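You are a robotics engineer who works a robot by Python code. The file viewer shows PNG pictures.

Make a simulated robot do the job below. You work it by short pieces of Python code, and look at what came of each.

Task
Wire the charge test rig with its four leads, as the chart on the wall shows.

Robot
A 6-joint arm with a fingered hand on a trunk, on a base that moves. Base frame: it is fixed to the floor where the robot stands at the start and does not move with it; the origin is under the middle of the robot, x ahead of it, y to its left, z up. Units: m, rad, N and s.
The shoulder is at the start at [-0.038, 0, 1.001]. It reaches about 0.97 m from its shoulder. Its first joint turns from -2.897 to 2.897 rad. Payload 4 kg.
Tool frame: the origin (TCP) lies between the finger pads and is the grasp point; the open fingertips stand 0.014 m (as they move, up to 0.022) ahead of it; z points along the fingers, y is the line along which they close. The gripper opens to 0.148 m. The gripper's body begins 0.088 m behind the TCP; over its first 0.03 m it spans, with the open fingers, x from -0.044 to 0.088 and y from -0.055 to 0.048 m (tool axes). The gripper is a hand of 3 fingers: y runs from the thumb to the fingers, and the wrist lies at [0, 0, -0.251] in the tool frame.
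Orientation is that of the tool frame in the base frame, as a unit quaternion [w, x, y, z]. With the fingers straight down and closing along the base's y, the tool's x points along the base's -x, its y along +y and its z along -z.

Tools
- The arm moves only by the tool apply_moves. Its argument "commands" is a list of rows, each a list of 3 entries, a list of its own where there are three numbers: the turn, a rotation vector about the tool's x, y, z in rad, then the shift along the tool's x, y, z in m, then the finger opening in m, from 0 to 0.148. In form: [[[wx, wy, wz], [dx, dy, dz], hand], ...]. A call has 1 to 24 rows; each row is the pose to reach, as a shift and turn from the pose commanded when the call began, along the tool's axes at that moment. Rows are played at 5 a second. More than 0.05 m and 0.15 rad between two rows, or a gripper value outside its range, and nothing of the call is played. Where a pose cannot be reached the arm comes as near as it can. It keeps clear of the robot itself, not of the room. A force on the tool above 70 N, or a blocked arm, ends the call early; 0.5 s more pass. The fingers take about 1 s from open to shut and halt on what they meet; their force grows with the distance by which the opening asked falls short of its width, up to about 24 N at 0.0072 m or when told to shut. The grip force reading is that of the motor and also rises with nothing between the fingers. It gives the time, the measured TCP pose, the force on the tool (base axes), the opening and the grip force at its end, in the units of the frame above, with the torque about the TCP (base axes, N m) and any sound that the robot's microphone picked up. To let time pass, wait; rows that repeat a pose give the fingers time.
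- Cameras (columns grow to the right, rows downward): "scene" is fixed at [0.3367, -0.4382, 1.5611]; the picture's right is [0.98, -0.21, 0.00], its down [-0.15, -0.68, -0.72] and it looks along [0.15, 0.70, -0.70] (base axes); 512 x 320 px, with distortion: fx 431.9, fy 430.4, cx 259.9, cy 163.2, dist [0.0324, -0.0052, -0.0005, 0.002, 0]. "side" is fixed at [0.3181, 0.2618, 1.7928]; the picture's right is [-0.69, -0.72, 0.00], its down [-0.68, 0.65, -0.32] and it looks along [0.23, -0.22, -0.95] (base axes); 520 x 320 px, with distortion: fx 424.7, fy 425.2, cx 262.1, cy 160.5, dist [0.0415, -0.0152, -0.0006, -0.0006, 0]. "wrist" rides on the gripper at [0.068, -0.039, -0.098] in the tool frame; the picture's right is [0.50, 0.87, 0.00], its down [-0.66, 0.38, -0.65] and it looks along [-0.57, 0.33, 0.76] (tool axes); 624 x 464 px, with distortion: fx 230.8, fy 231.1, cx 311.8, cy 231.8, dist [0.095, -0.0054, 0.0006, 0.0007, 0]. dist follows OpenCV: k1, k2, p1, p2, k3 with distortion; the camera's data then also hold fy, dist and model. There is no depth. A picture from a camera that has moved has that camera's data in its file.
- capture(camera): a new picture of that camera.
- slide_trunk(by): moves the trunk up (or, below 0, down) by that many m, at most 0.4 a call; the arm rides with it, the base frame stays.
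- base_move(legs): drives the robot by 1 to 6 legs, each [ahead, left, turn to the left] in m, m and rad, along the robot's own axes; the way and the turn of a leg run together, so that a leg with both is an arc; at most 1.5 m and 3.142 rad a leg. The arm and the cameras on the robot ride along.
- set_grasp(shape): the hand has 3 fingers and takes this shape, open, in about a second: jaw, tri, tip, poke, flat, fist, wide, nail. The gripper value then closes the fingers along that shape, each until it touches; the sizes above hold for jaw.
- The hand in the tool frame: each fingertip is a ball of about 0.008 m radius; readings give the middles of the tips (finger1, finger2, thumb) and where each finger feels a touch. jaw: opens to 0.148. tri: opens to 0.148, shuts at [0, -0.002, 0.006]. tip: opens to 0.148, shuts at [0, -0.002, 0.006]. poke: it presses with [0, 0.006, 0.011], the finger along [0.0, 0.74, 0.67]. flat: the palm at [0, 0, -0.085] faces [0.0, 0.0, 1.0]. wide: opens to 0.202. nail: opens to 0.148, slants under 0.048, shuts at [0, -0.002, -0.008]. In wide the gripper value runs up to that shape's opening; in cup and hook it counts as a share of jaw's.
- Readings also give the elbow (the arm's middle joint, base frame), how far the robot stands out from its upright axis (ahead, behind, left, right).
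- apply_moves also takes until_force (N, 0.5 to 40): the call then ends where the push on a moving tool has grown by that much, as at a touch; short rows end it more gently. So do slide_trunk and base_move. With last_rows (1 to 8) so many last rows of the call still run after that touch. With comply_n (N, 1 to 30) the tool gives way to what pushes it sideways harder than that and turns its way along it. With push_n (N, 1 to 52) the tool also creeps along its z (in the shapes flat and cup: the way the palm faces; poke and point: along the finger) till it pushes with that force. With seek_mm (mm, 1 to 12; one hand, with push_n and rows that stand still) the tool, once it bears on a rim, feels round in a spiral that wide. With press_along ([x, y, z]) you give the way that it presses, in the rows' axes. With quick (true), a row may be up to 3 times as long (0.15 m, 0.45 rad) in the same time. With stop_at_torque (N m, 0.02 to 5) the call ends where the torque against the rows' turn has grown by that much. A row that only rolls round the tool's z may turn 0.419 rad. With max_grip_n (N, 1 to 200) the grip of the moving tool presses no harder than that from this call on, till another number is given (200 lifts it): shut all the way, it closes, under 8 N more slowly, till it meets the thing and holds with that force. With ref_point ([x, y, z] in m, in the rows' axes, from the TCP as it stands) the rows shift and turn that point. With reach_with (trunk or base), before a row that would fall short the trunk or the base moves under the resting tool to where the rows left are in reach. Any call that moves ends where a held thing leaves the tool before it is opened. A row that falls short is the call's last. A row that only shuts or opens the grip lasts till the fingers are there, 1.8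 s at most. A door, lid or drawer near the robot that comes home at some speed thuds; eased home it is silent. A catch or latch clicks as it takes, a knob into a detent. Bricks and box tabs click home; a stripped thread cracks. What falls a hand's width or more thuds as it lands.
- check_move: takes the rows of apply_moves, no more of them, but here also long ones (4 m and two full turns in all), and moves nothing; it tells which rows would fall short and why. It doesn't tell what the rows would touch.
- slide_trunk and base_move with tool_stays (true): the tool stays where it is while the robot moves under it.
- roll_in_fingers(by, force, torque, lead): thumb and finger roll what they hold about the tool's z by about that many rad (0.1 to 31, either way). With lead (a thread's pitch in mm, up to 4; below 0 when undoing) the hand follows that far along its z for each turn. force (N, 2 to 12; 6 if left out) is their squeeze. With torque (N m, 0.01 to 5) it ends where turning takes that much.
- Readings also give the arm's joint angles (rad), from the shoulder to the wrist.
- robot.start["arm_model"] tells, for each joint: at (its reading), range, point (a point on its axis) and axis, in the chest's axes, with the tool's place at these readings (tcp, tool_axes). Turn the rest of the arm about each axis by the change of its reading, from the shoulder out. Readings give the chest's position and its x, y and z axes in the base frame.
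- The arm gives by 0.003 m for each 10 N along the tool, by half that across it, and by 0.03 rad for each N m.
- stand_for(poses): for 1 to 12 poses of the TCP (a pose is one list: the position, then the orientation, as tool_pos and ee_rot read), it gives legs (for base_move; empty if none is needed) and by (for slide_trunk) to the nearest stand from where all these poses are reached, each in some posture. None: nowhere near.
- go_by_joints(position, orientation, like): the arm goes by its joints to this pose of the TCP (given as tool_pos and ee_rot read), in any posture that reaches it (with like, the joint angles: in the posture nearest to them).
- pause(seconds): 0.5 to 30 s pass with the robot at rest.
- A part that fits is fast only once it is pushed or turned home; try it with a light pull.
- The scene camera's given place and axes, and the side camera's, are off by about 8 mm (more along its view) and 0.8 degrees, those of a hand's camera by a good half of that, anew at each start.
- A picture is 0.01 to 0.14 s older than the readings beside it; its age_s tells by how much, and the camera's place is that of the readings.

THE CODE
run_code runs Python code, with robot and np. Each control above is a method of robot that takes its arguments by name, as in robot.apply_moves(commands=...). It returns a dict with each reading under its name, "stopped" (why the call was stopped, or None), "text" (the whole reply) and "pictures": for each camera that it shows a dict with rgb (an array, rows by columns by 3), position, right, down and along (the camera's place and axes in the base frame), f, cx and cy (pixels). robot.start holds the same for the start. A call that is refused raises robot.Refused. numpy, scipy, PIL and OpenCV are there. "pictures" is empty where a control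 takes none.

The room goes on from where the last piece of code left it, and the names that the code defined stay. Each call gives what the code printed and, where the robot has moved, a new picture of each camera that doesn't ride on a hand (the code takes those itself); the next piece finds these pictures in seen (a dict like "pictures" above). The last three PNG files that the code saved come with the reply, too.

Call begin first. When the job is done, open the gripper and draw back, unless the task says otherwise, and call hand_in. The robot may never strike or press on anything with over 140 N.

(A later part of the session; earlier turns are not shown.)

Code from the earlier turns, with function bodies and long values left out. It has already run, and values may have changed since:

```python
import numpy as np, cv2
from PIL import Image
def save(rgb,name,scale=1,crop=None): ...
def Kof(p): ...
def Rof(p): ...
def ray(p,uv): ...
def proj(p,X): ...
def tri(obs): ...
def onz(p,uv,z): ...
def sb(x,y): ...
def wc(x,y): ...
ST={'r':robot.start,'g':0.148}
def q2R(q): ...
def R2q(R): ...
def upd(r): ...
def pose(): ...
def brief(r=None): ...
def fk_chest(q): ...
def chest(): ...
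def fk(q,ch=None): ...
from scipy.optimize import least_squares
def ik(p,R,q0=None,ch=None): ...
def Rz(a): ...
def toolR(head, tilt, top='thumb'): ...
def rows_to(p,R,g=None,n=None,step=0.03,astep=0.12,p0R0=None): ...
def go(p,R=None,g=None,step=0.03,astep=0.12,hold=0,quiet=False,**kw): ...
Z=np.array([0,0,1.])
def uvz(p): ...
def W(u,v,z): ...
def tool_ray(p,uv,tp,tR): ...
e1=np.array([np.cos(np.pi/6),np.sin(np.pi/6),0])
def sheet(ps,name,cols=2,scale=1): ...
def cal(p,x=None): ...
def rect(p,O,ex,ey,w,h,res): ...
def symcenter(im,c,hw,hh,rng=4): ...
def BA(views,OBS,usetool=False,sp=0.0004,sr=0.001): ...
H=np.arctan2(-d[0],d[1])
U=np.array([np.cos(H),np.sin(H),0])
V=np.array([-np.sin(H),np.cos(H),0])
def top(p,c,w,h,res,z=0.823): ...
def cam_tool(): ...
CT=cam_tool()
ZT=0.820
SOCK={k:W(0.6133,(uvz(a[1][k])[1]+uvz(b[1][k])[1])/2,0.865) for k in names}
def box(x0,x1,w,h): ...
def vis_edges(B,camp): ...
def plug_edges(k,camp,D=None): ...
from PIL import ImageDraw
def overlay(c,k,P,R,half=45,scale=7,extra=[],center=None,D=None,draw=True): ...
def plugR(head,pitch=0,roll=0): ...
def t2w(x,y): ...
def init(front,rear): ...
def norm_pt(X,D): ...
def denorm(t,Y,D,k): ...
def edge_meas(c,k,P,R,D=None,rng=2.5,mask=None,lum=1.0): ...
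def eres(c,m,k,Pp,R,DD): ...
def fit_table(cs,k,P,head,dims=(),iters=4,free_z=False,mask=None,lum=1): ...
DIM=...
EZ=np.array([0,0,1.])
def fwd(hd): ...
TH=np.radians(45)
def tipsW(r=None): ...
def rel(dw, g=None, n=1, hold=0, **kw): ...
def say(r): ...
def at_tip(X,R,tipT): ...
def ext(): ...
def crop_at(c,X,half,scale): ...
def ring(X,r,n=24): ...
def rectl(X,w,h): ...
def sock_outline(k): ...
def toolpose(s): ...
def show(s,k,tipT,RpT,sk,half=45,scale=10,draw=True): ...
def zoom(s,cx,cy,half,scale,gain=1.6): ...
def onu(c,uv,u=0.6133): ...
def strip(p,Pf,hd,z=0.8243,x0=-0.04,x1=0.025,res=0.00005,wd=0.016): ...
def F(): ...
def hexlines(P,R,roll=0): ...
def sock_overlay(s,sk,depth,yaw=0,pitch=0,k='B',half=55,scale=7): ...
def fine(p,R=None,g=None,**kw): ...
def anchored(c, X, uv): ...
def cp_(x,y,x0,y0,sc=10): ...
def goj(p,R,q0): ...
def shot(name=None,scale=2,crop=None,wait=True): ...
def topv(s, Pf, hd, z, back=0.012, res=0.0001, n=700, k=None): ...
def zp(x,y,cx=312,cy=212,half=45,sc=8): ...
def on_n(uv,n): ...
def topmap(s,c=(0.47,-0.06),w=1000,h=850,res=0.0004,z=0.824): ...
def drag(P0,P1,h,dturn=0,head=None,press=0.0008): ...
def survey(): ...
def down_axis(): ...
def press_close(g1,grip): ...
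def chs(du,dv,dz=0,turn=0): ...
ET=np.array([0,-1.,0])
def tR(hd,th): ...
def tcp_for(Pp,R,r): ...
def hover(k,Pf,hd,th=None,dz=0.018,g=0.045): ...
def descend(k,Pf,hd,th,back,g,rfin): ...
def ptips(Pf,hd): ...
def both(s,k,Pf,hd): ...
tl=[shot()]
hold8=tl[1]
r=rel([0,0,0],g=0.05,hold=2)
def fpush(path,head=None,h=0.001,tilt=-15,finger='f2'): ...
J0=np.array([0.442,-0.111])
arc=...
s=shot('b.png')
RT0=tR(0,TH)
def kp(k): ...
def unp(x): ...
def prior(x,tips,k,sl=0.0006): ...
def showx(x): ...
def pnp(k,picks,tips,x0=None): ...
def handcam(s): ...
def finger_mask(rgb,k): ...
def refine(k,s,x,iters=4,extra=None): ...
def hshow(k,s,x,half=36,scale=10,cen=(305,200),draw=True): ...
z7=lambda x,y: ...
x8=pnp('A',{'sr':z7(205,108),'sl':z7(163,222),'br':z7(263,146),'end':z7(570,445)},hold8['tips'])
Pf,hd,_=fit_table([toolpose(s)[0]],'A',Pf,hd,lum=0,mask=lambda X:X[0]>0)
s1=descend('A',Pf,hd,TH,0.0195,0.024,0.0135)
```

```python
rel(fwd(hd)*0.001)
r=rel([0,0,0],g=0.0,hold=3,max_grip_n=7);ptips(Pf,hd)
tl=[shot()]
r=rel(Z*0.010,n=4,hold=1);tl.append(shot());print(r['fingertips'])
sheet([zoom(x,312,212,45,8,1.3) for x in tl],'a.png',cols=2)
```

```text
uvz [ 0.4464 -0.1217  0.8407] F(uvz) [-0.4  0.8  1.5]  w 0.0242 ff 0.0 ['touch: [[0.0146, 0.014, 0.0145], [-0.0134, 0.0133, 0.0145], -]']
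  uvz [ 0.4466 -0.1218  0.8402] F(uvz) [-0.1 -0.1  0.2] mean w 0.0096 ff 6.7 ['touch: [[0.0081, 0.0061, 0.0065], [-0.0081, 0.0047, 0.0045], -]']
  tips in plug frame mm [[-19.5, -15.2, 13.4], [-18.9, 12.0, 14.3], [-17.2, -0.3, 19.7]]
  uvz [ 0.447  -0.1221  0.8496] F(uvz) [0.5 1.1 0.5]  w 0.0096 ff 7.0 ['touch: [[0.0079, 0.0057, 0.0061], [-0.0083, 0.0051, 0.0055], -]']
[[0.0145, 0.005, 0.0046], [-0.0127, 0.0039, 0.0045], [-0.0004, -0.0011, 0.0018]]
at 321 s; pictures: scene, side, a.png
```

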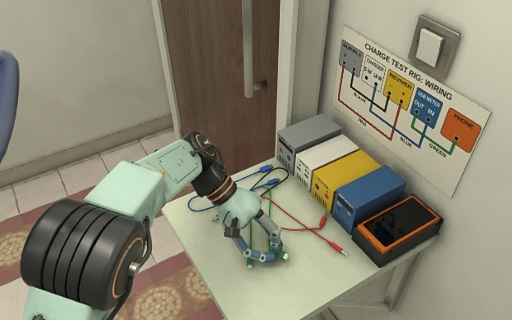

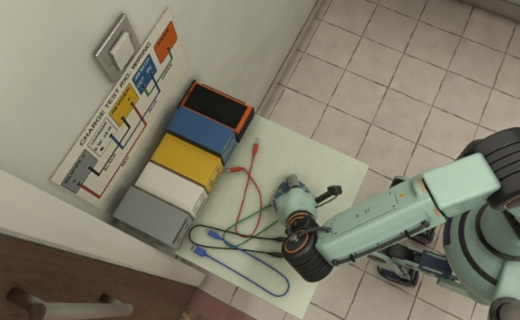

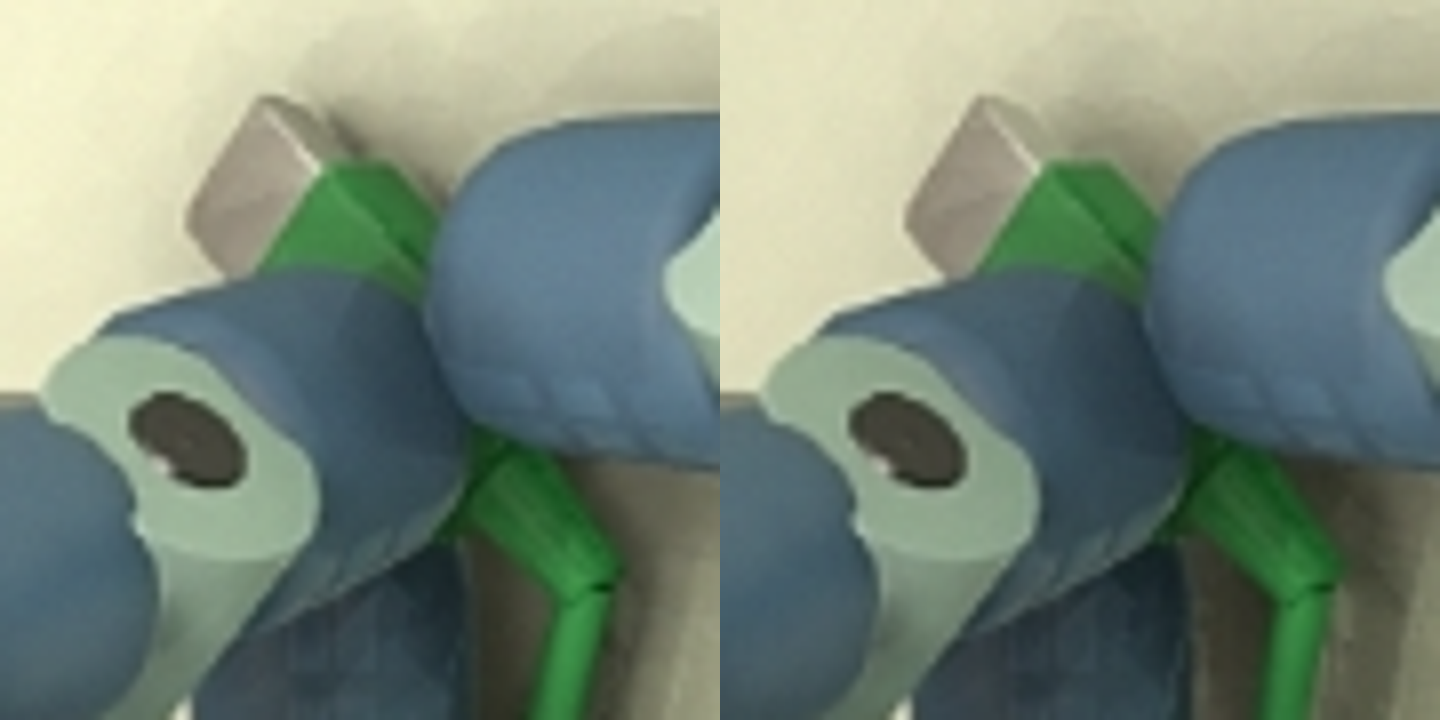

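```python
s=tl[1]
x=pnp('A',{'sr':zp(265,97),'sl':zp(185,218),'br':zp(332,165),'end':zp(590,585)},s['tips'])
t0=hshow('A',s,x)
x=refine('A',s,x);t1=hshow('A',s,x)
def hand_for(k,x,sk,gap,dv=0,dz=0):
    P_,R_=unp(x);R=plugR(H)@R_.T
    return SOCK[sk]-U*(gap+DIM[k]['ml'])+V*dv+Z*dz-R@P_,R
p,R=hand_for('A',x,'OUT',0.035,dz=0.005);print(ik(p,R))
go(pose()[0]+Z*0.035,step=0.012,quiet=True)
go(p,R,step=0.012,astep=0.07)
p,R=hand_for('A',x,'OUT',0.012);go(p,R,step=0.008)
s=shot('b.png');say(ST['r']);print(ST['r']['fingertips'])
x=refine('A',s,x)
sheet([t0,t1,hshow('A',s,x),zoom(s,305,200,36,10,1.3)],'a.png')
```

```text
plug in hand: front face fwd/left/up mm [ 20.5   0.6 -13.1] yaw,pitch,roll deg [ 2.4 -6.8  2.7]
  res [-0.3 -0.7  0.5  1.1 -0.2 -1.5  0.3  0.7  1.   0.6 -0.4  0.6]
  plug in hand: front face fwd/left/up mm [ 19.1  -0.5 -10.3] yaw,pitch,roll deg [-0.2 -4.5 -0.2]
  n 25 sd [0.8 0.8 1.3 1.1 1.4 2.5]
(array([-0.4804,  0.0821,  0.    ,  1.8778, -1.3078,  0.4418, -1.6276]), 1.4318953625904196e-14)
  ! ['touch: [[0.0077, 0.0056, 0.006], [-0.0073, 0.004, 0.0057], -]']
  ! ['touch: [[0.0082, 0.0068, 0.0057], [-0.008, 0.0048, 0.0068], -]', 'stopped in row 4: the held thing left the tool; the commanded pose is now the measured one']
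  at [0.4752 0.0405 0.8847] err mm [-81.8208 -33.7471   5.8846] rot err [ 0.0107  0.079  -0.8889] F [-0.3, -0.1, 0.3] w 0.0096 J [-0.754, 0.241, 0.0, 1.625, -0.993, 1.337, -1.129] stop stopped in row 4: the held thing left the tool; the commanded pose is now the measured one
  at [0.578  0.0816 0.8736] err mm [-0.6741 -0.4019 -0.2154] rot err [-0.0029 -0.0088 -0.0062] F [0.7, 0.3, -0.2] w 0.0 J [-0.461, 0.133, 0.0, 1.819, -1.307, 0.433, -1.642] stop None
  uvz [ 0.5716 -0.1182  0.8737] F(uvz) [ 0.1 -0.2 -0. ] mean w 0.0 ff 6.7 []
[[0.0081, 0.0039, 0.0057], [-0.0092, 0.0037, 0.007], [-0.0003, -0.0043, 0.0057]]
  plug in hand: front face fwd/left/up mm [ 19.1   0.6 -10.3] yaw,pitch,roll deg [ 0. -0. -0.]
Traceback (most recent call last):
  File "code67", line 13, in <module>
    x=refine('A',s,x)
  File "code65", line 27, in refine
    showx(x);print('  n',len(m),'sd',(np.sqrt(np.diag(np.linalg.inv(o.jac.T@o.jac)))*[1000,1000,1000,57,57,57]).round(1));return x
                                                      ~~~~~~~~~~~~~^^^^^^^^^^^^^^^
numpy.linalg.LinAlgError: Singular matrix
at 327 s; pictures: scene, side, b.png
```

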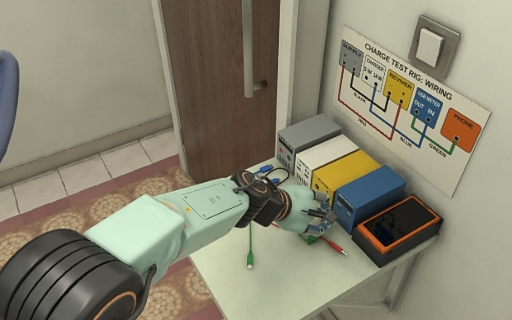

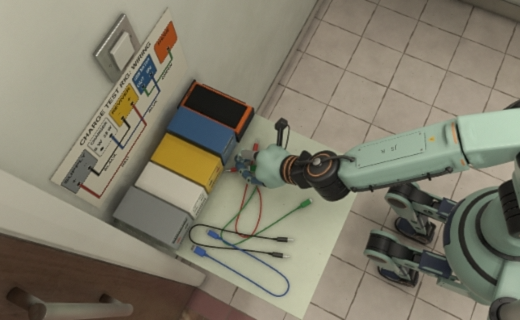

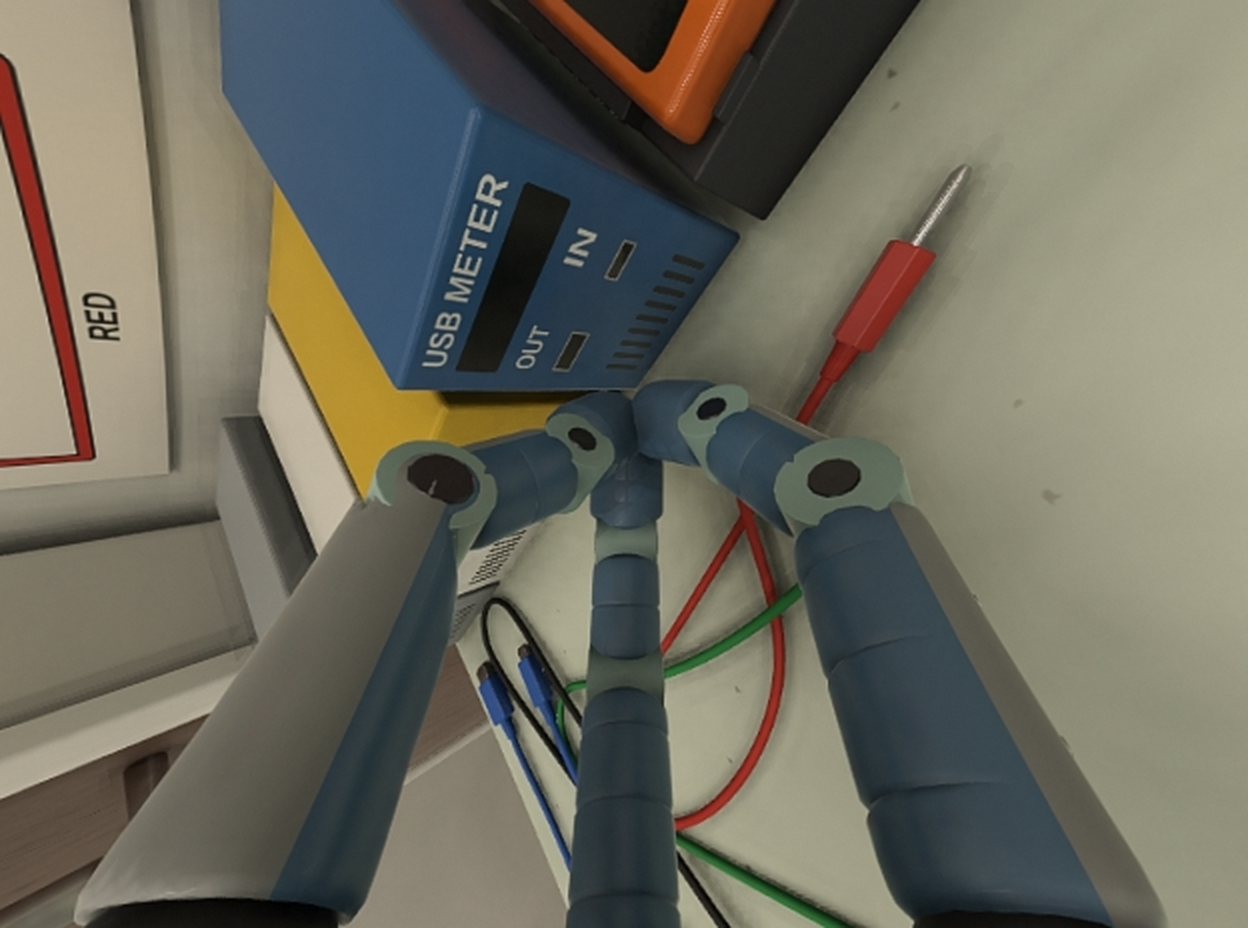

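```python
def survey():
    p,R=pose()
    if p[2]<0.93: go(p+Z*(0.94-p[2])-U*max(0,p@U-0.53),quiet=True)
    go(W(0.43,-0.08,0.97),tR(H,np.radians(10)),g=0.148,quiet=True)
    go(W(0.40,-0.06,1.0),toolR(H,0,'f2'),quiet=True);sv=shot();save(topmap(sv),'a.png');return sv
sv=survey()
```

```text
at 335 s; pictures: scene, side, a.png
```

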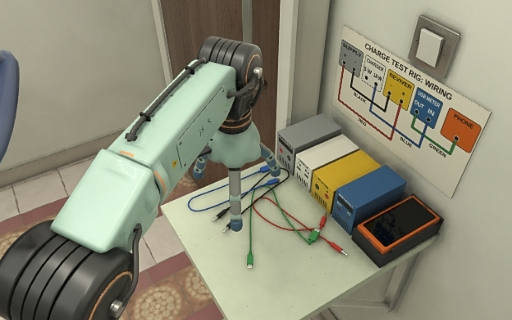

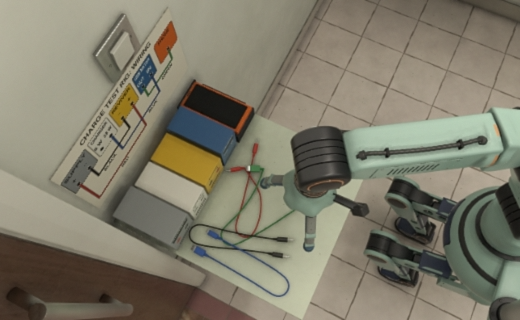

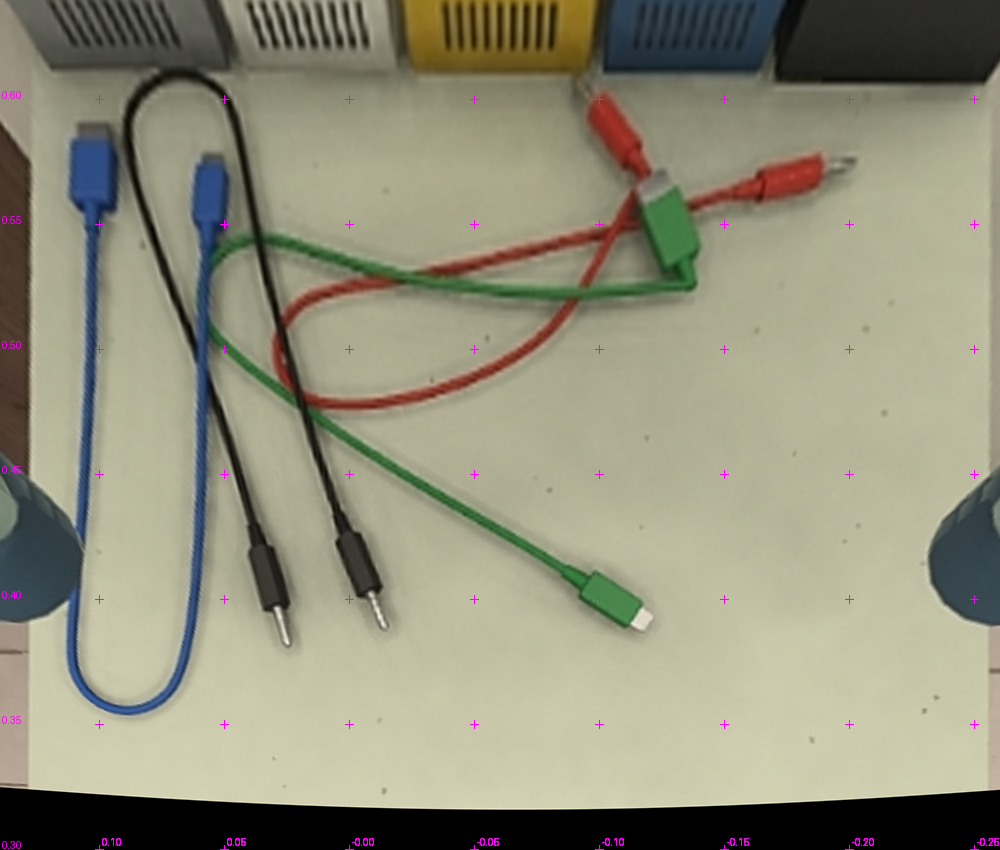

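```python
go(W(0.43,-0.08,0.97),tR(H,np.radians(0)),quiet=True)
fpush([(0.5345,-0.115),(0.47,-0.125)],head=H,finger='thumb')
go(W(0.45,-0.12,0.90),tR(H-np.radians(20),np.radians(30)),g=0.148,quiet=True)
s=shot('b.png');save(topmap(s,(0.50,-0.13),900,900,0.0002),'a.png')
```

```text
(array([-0.3615,  0.4313,  0.    ,  1.1171,  0.007 ,  1.6079, -2.7748]), 1.132271596711153e-12)
  uvz [ 0.456  -0.1148  0.8562] F(uvz) [-0.7 -0.1  0.3]  w 0.1475 ff 0.1 []
  uvz [ 0.3912 -0.1251  0.8573] F(uvz) [-1.1  0.5 -0.5]  w 0.1475 ff 0.1 []
  uvz [ 0.3911 -0.1252  0.8967] F(uvz) [ 0.5  0.5 -0.5]  w 0.1475 ff 0.1 []
at 349 s; pictures: scene, side, b.png, a.png
```

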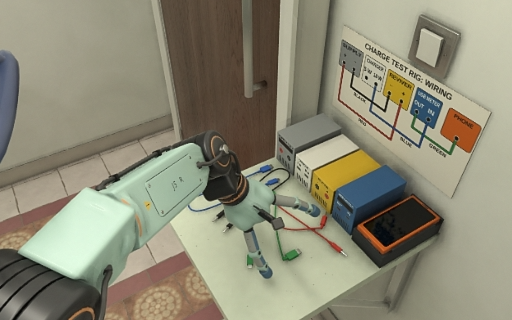

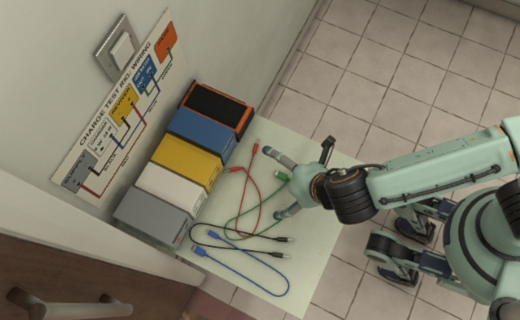

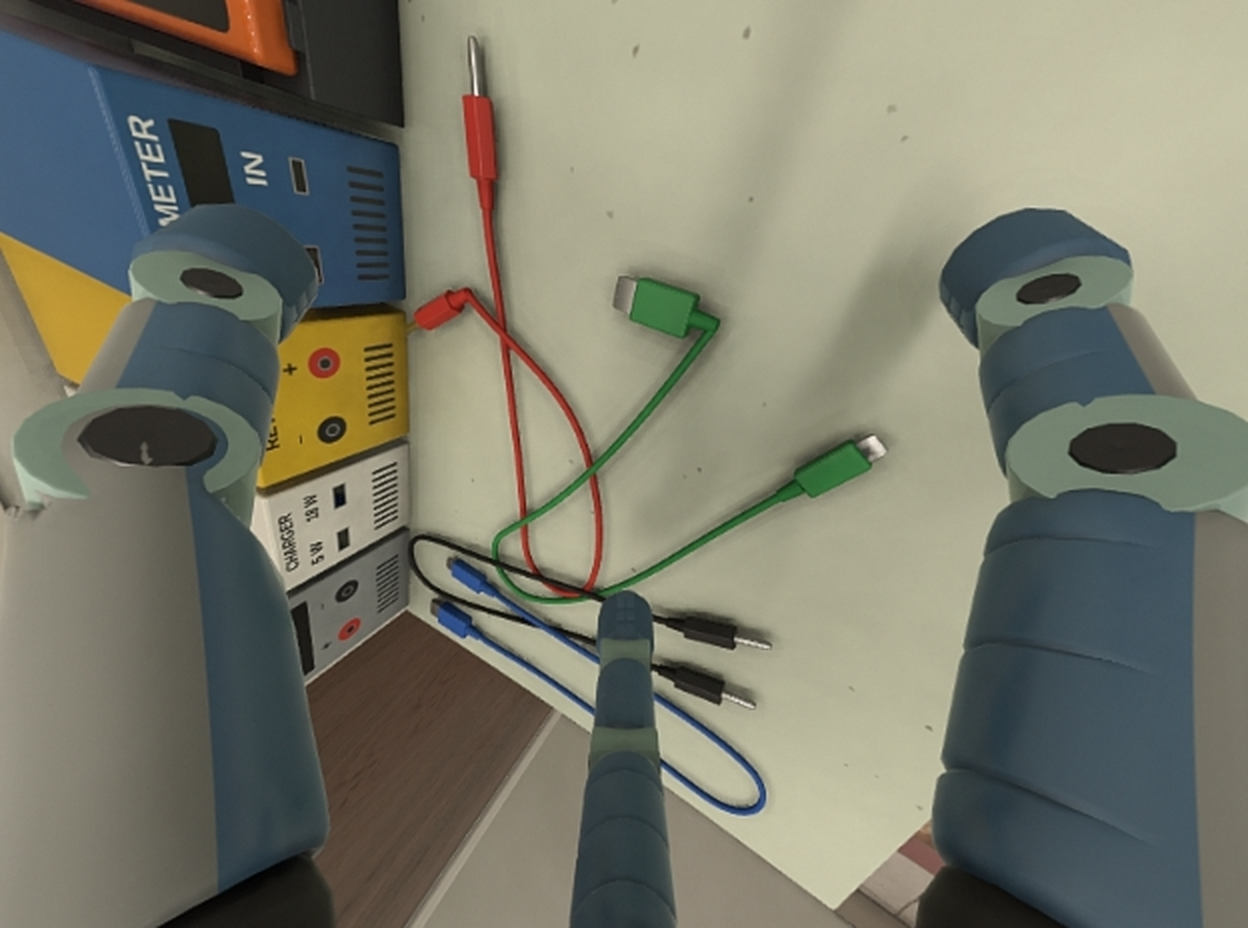

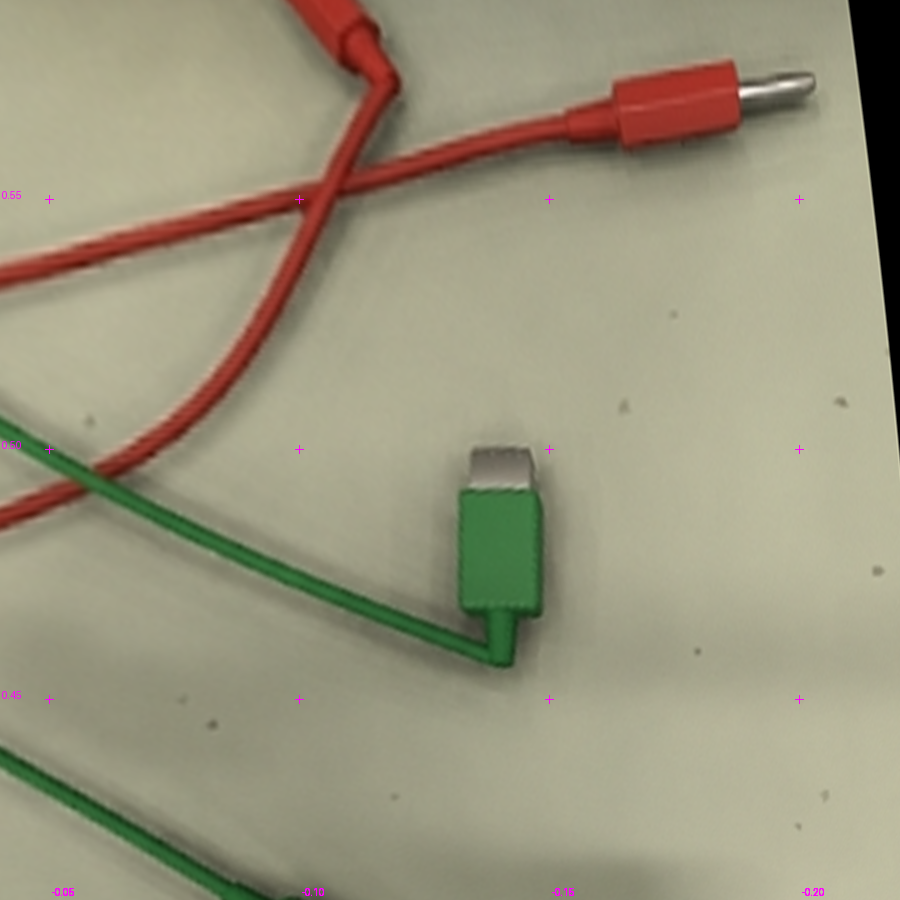

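```python
def swing(J0,a0,a1,r0=0.030,head=None):
    n=int(abs(a1-a0)/18)+2
    arc=[tuple(np.array(J0)+r0*np.array([np.cos(np.radians(a_)),np.sin(np.radians(a_))])) for a_ in np.linspace(a0,a1,n)]
    fpush(arc,head=head,finger='thumb')
go(W(0.43,-0.12,0.93),tR(H-np.radians(10),0),quiet=True)
swing((0.458,-0.1405),42,-22,0.028,head=H-np.radians(10))
go(W(0.46,-0.13,0.89),tR(H-np.radians(50),TH),g=0.07,quiet=True)
s=shot();save(topmap(s,(0.47,-0.15),800,700,0.00015),'a.png')
```

```text
(array([-0.3924,  0.2702,  0.    ,  1.3938,  0.0478,  1.4715, -2.5798]), 4.260309186343907e-10)
  uvz [ 0.4005 -0.1086  0.8572] F(uvz) [ 0.1  0.3 -0.2]  w 0.1475 ff 0.0 []
  uvz [ 0.4059 -0.1155  0.8571] F(uvz) [0.3 0.3 0. ]  w 0.1475 ff 0.0 []
  uvz [ 0.4085 -0.1227  0.8573] F(uvz) [-0.  -0.1 -0.8]  w 0.1475 ff 0.1 []
  uvz [ 0.408  -0.1306  0.8569] F(uvz) [ 0.1 -0.9  0.1]  w 0.1475 ff 0.1 []
  uvz [ 0.4064 -0.1371  0.8571] F(uvz) [-0.3  0.5 -1.1]  w 0.1475 ff 0.1 []
  uvz [ 0.4061 -0.1382  0.8968] F(uvz) [-0.1 -1.1  0.6]  w 0.1475 ff 0.1 []
at 362 s; pictures: scene, side, a.png
```

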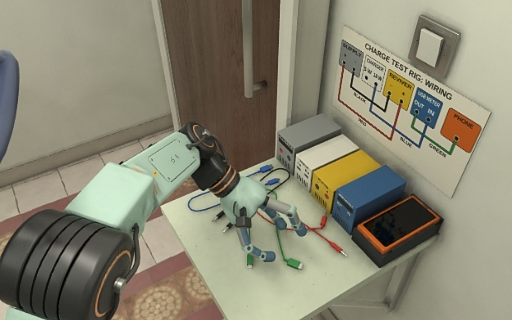

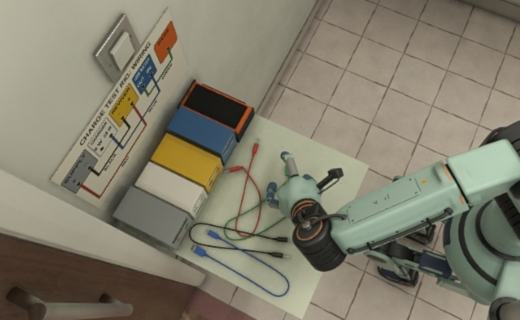

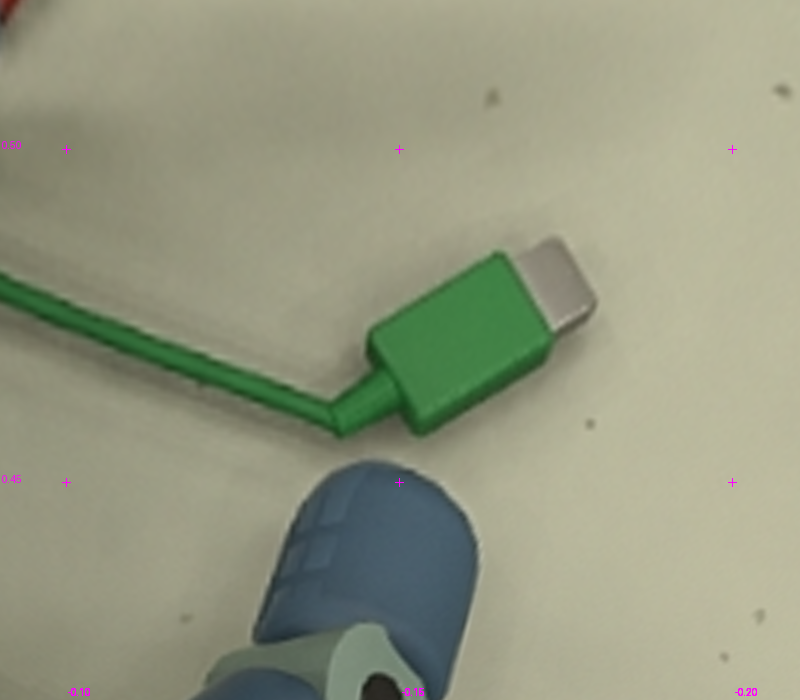

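```python
Pf=topmap.f(530,293);hd=H-np.radians(58)
Pf,hd,_=fit_table([toolpose(s)[0]],'A',Pf,hd,lum=0,mask=lambda X:X[0]>0)
s1=descend('A',Pf,hd,TH,0.019,0.024,0.0135)
save(np.hstack(both(s1,'A',Pf,hd)),'b.png')
r=rel([0,0,0],g=0.012,hold=4,max_grip_n=7);ptips(Pf,hd);print(r['fingertips'])
tl=[shot()]
r=rel(Z*0.010,n=4,hold=1);tl.append(shot());print(r['fingertips'])
r=upd(robot.pause(seconds=6));say(r);print(r['fingertips']);tl.append(shot())
sheet([zoom(x,312,212,45,7,1.3) for x in tl],'a.png',cols=3)
```

```text
A uvz [ 0.4768 -0.1684  0.8238] head-H -58.6 {} n 37 med 0.3 
  ! ['touch: [[0.0145, 0.0136, 0.0145], [-0.0131, 0.0133, 0.0152], -]', "stopped in row 9: the force on the tool changed by as much as was asked; the commanded pose now lies on the row's line, as far along as the tool got"]
  uvz [ 0.4677 -0.1526  0.8403] F(uvz) [ 0.3 -0.1  0.8] mean w 0.0245 ff 0.1 ['touch: [[0.0138, 0.012, 0.0151], [-0.0122, 0.0134, 0.015], -]']
  tips in plug frame mm [[-21.7, -16.3, 10.0], [-20.1, 18.4, 9.2], [-0.6, 0.2, 30.8]]
  uvz [ 0.4677 -0.1526  0.8401] F(uvz) [-0.   0.  -0.1] mean w 0.0193 ff 7.0 ['touch: [[0.0072, 0.0057, 0.0047], [-0.008, 0.005, 0.0057], -]']
  tips in plug frame mm [[-18.3, -12.7, 14.9], [-18.5, 14.9, 14.0], [-8.3, 0.2, 26.5]]
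[[0.0132, 0.0038, 0.0036], [-0.0144, 0.0046, 0.0041], [0.0003, -0.0115, 0.0025]]
  uvz [ 0.468  -0.1523  0.8493] F(uvz) [0.8 0.6 0.5]  w 0.0193 ff 6.5 ['touch: [[0.0077, 0.0054, 0.0047], [-0.0083, 0.0051, 0.0056], -]']
[[0.0132, 0.0038, 0.0036], [-0.0144, 0.0046, 0.0041], [0.0003, -0.0115, 0.0025]]
  uvz [ 0.4682 -0.1522  0.8491] F(uvz) [ 0.   0.1 -0.1] mean w 0.0193 ff 7.1 ['touch: [[0.0081, 0.0054, 0.0054], [-0.0077, 0.006, 0.005], -]']
[[0.0132, 0.0038, 0.0036], [-0.0144, 0.0046, 0.0041], [0.0003, -0.0115, 0.0025]]
at 381 s; pictures: scene, side, b.png, a.png
```

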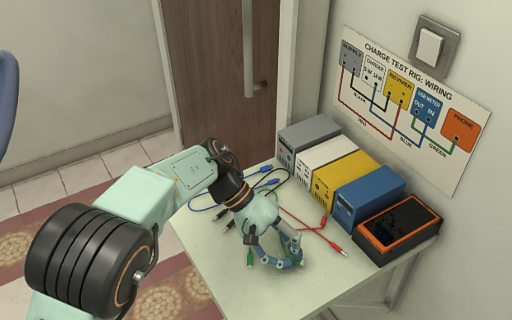

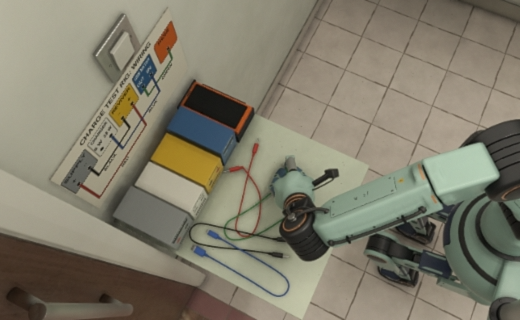

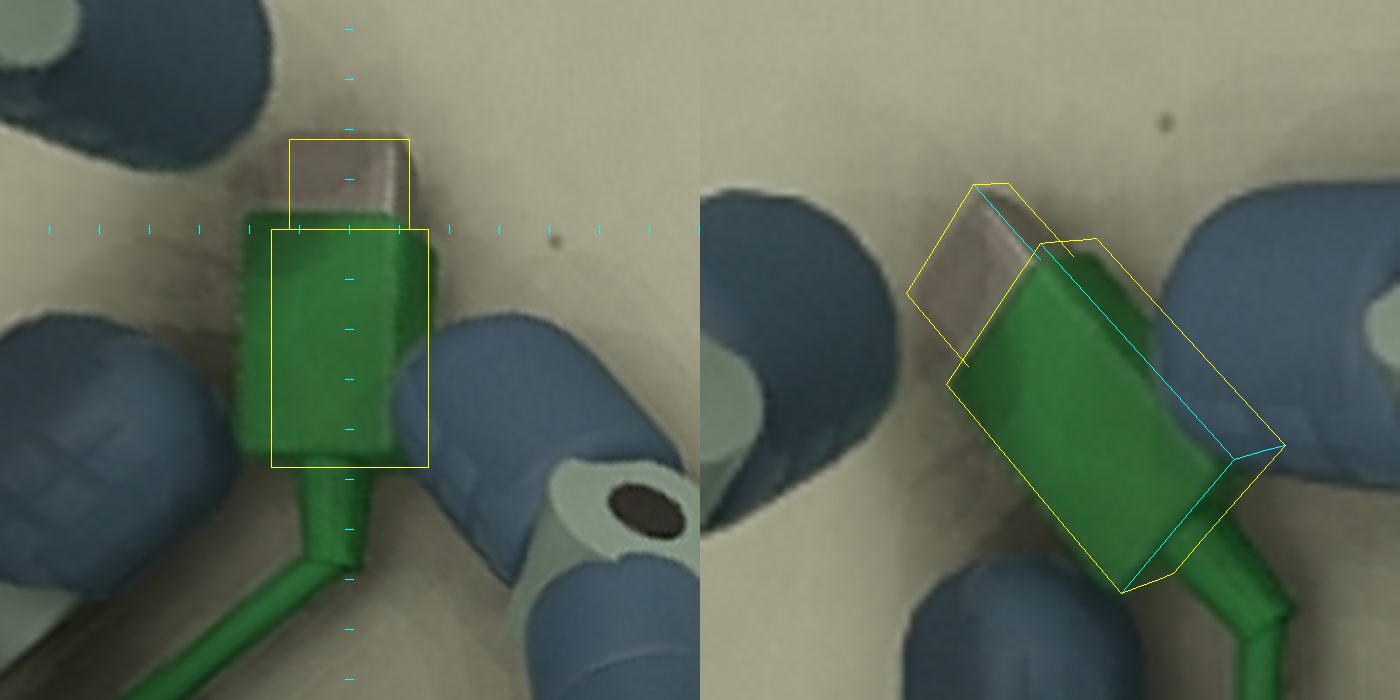

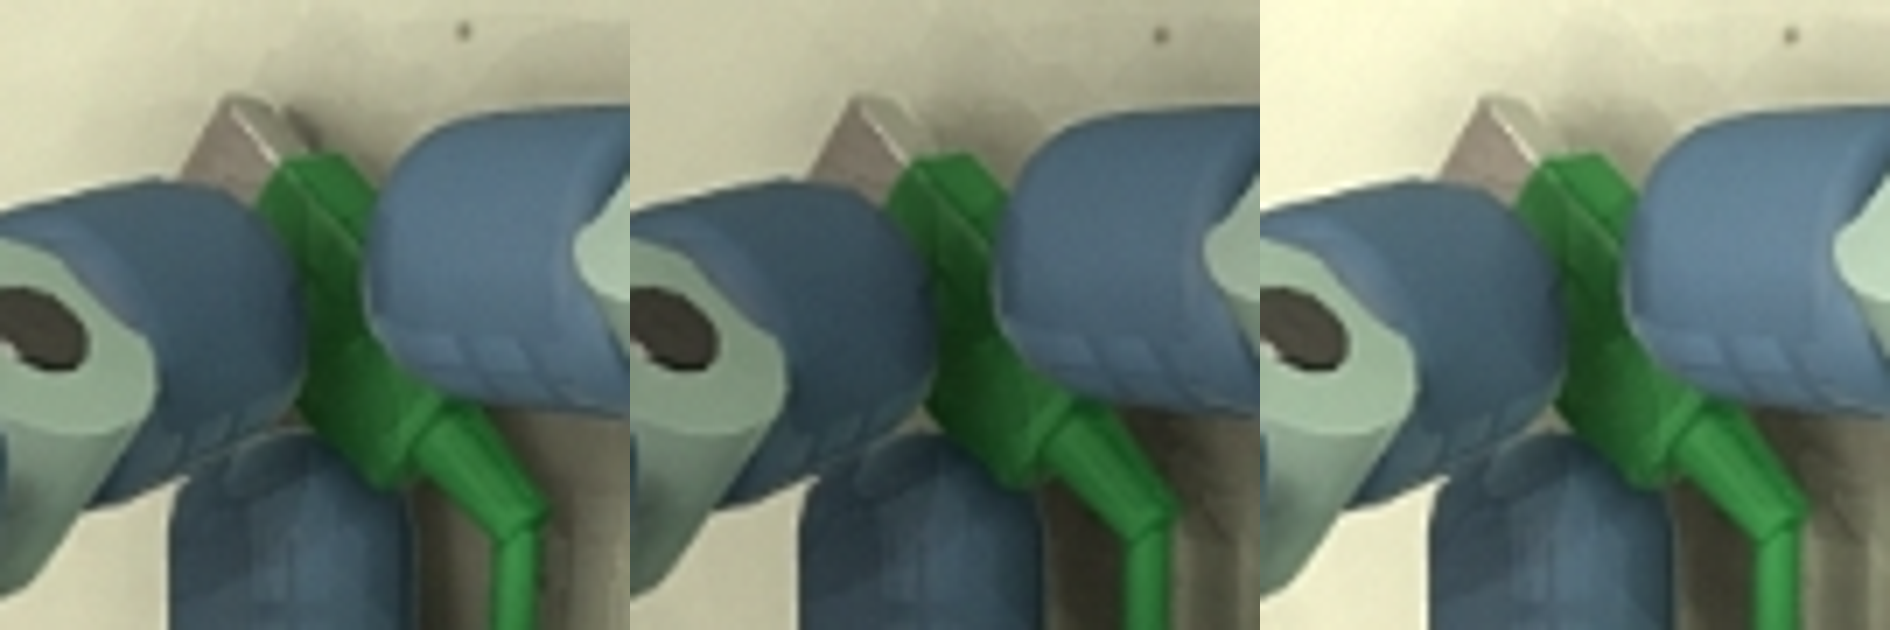

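```python
s=tl[2]
x=pnp('A',{'sr':z7(228,97),'br':z7(290,165),'end':z7(525,522)},s['tips'],x0=x8*0+[0.02,0,-0.012,0,0,0])
t0=hshow('A',s,x)
x=refine('A',s,x);t1=hshow('A',s,x)
class Stop(Exception): pass
def carry(p,R=None,step=0.010,astep=0.06,**kw):
    r=go(p,R,step=step,astep=astep,quiet=True,**kw)
    if r['stopped'] or 'out of reach' in r['text']:
        shot('b.png');raise Stop(r['stopped'])
    return r
sheet([t0,t1],'a.png')
carry(pose()[0]+Z*0.02)
p,R=hand_for('A',x,'OUT',0.04,dz=0.0);carry(p,R)
p,R=hand_for('A',x,'OUT',0.012);carry(p,R,step=0.007)
s=shot('b.png');say(ST['r']);print(ST['r']['fingertips'])
x=refine('A',s,x)
sheet([t0,t1,hshow('A',s,x),zoom(s,305,200,36,10,1.3)],'a.png')
```

```text
plug in hand: front face fwd/left/up mm [ 20.1   2.  -14.3] yaw,pitch,roll deg [ 2.6 -5.3 -1.5]
  res [ 0.2  0.8 -0.5 -1.7  0.4  0.6  0.7  0.6 -0.3 -0.3]
  plug in hand: front face fwd/left/up mm [ 18.9   0.7 -10.9] yaw,pitch,roll deg [ 0.1 -4.7 -1.3]
  n 14 sd [0.7 0.7 1.2 1.3 2.7 3.5]
  ! ['touch: [[0.0082, 0.0051, 0.0052], [-0.0078, 0.0054, 0.005], -]']
  ! ['touch: [[0.0069, 0.0056, 0.0092], [-0.0083, 0.0083, 0.0128], -]']
  ! ['touch: [[0.0068, 0.0062, 0.0091], [-0.0095, 0.0079, 0.0128], -]']
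  uvz [ 0.5739 -0.1204  0.8733] F(uvz) [-0.4 -0.1 -0.2] mean w 0.0179 ff 6.7 ['touch: [[0.0071, 0.006, 0.0089], [-0.0092, 0.0083, 0.0134], -]']
[[0.0125, 0.0028, 0.0036], [-0.0134, 0.0053, 0.0043], [0.0001, -0.0097, 0.0019]]
  plug in hand: front face fwd/left/up mm [ 18.5   0.5 -12.2] yaw,pitch,roll deg [ 0.2  4.5 -0.4]
  n 4 sd [ 1.   1.4  3.   3.9 12.5  4.5]
at 390 s; pictures: scene, side, b.png, a.png
```

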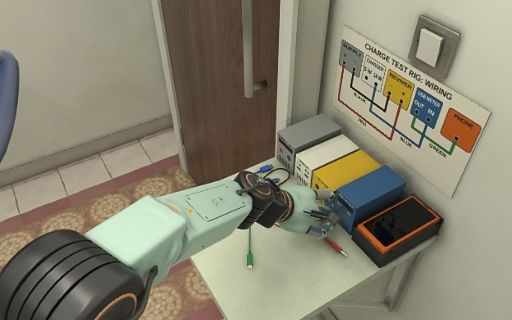

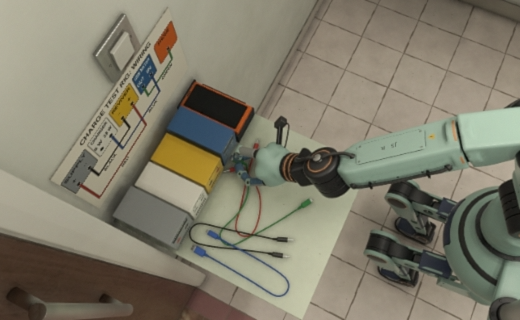

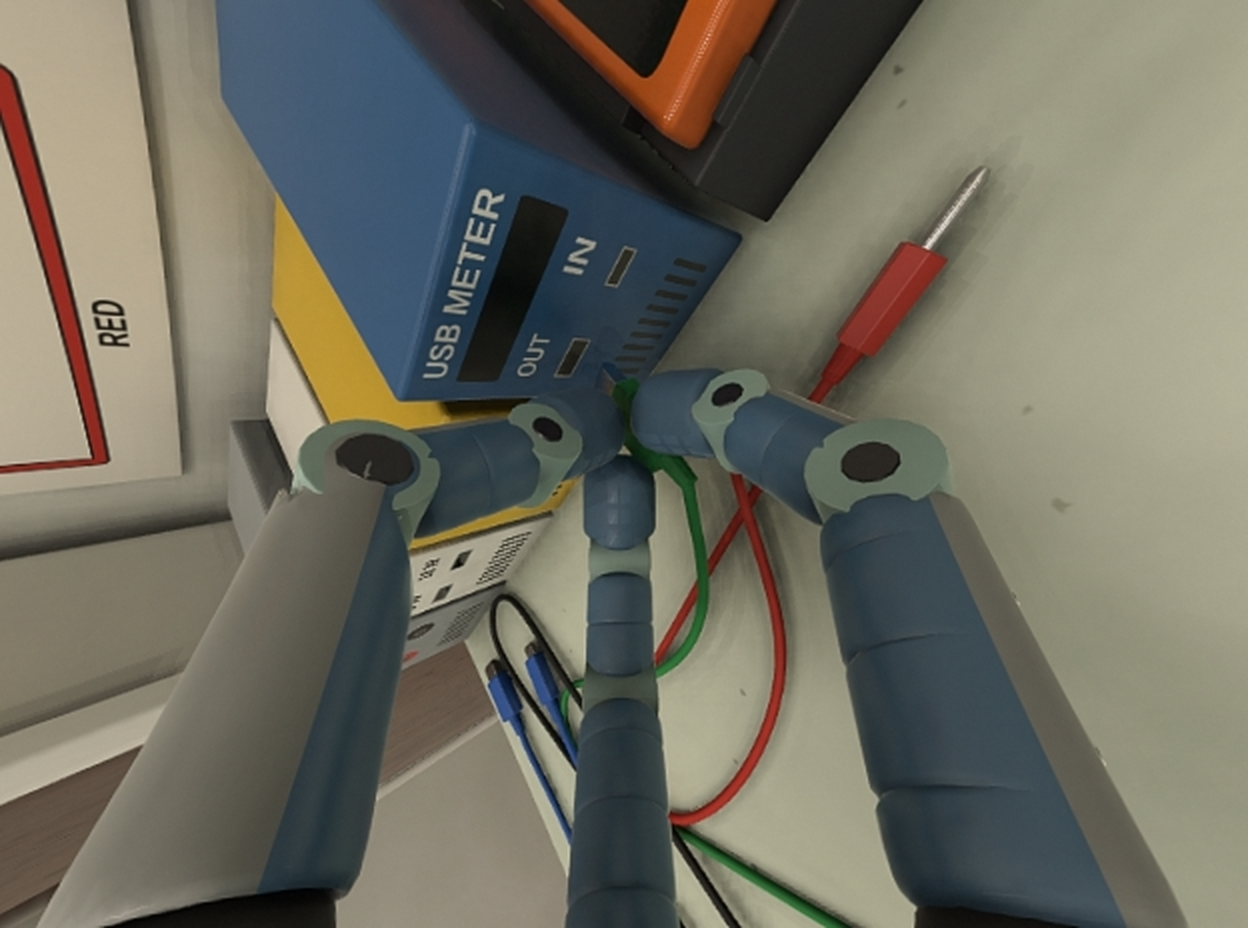

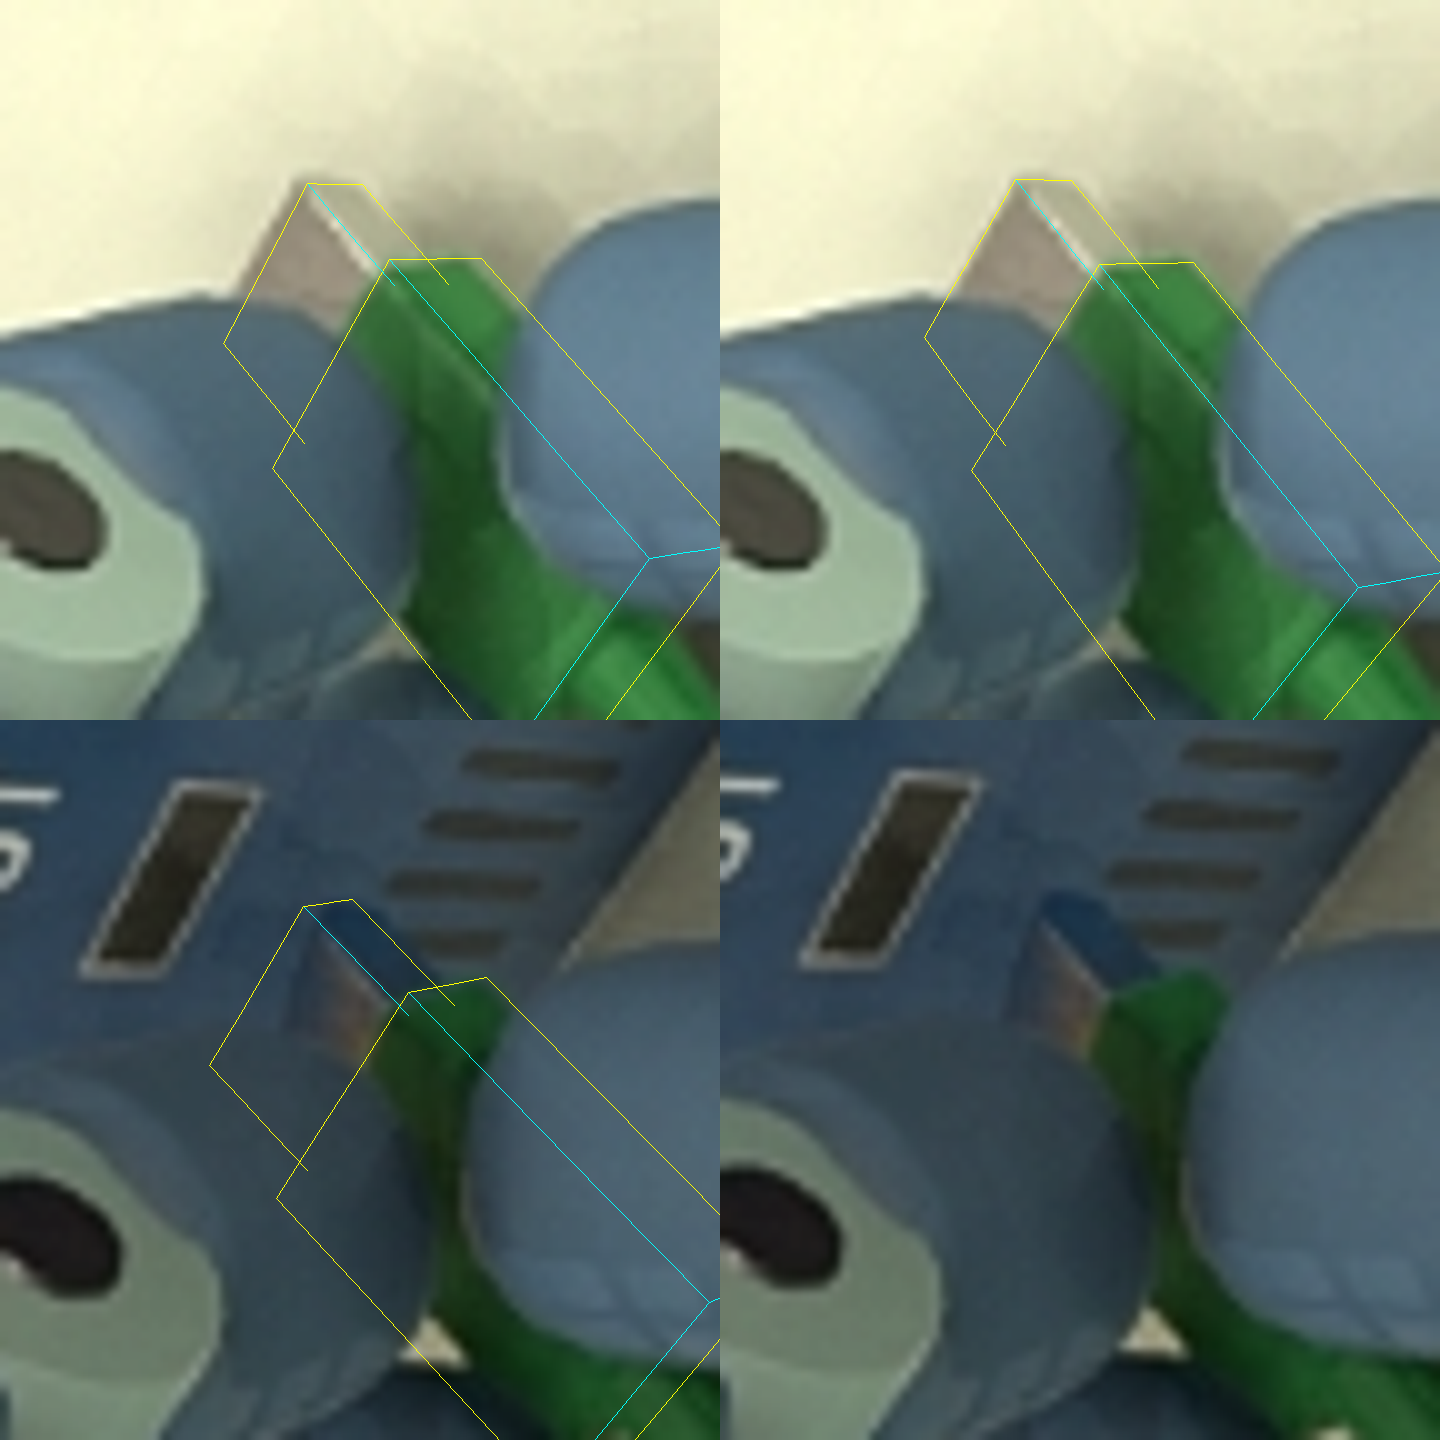

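```python
def zz(s,cx=315,cy=208,half=40,sc=14,gain=2.0):
    im=Image.fromarray(zoom(s,cx,cy,half,sc,gain));d=ImageDraw.Draw(im)
    zz.f=lambda x,y:zp(x,y,cx,cy,half,sc)
    return np.array(im)
save(zz(s),'a.png')
```

```text
at 390 s; pictures: a.png
```

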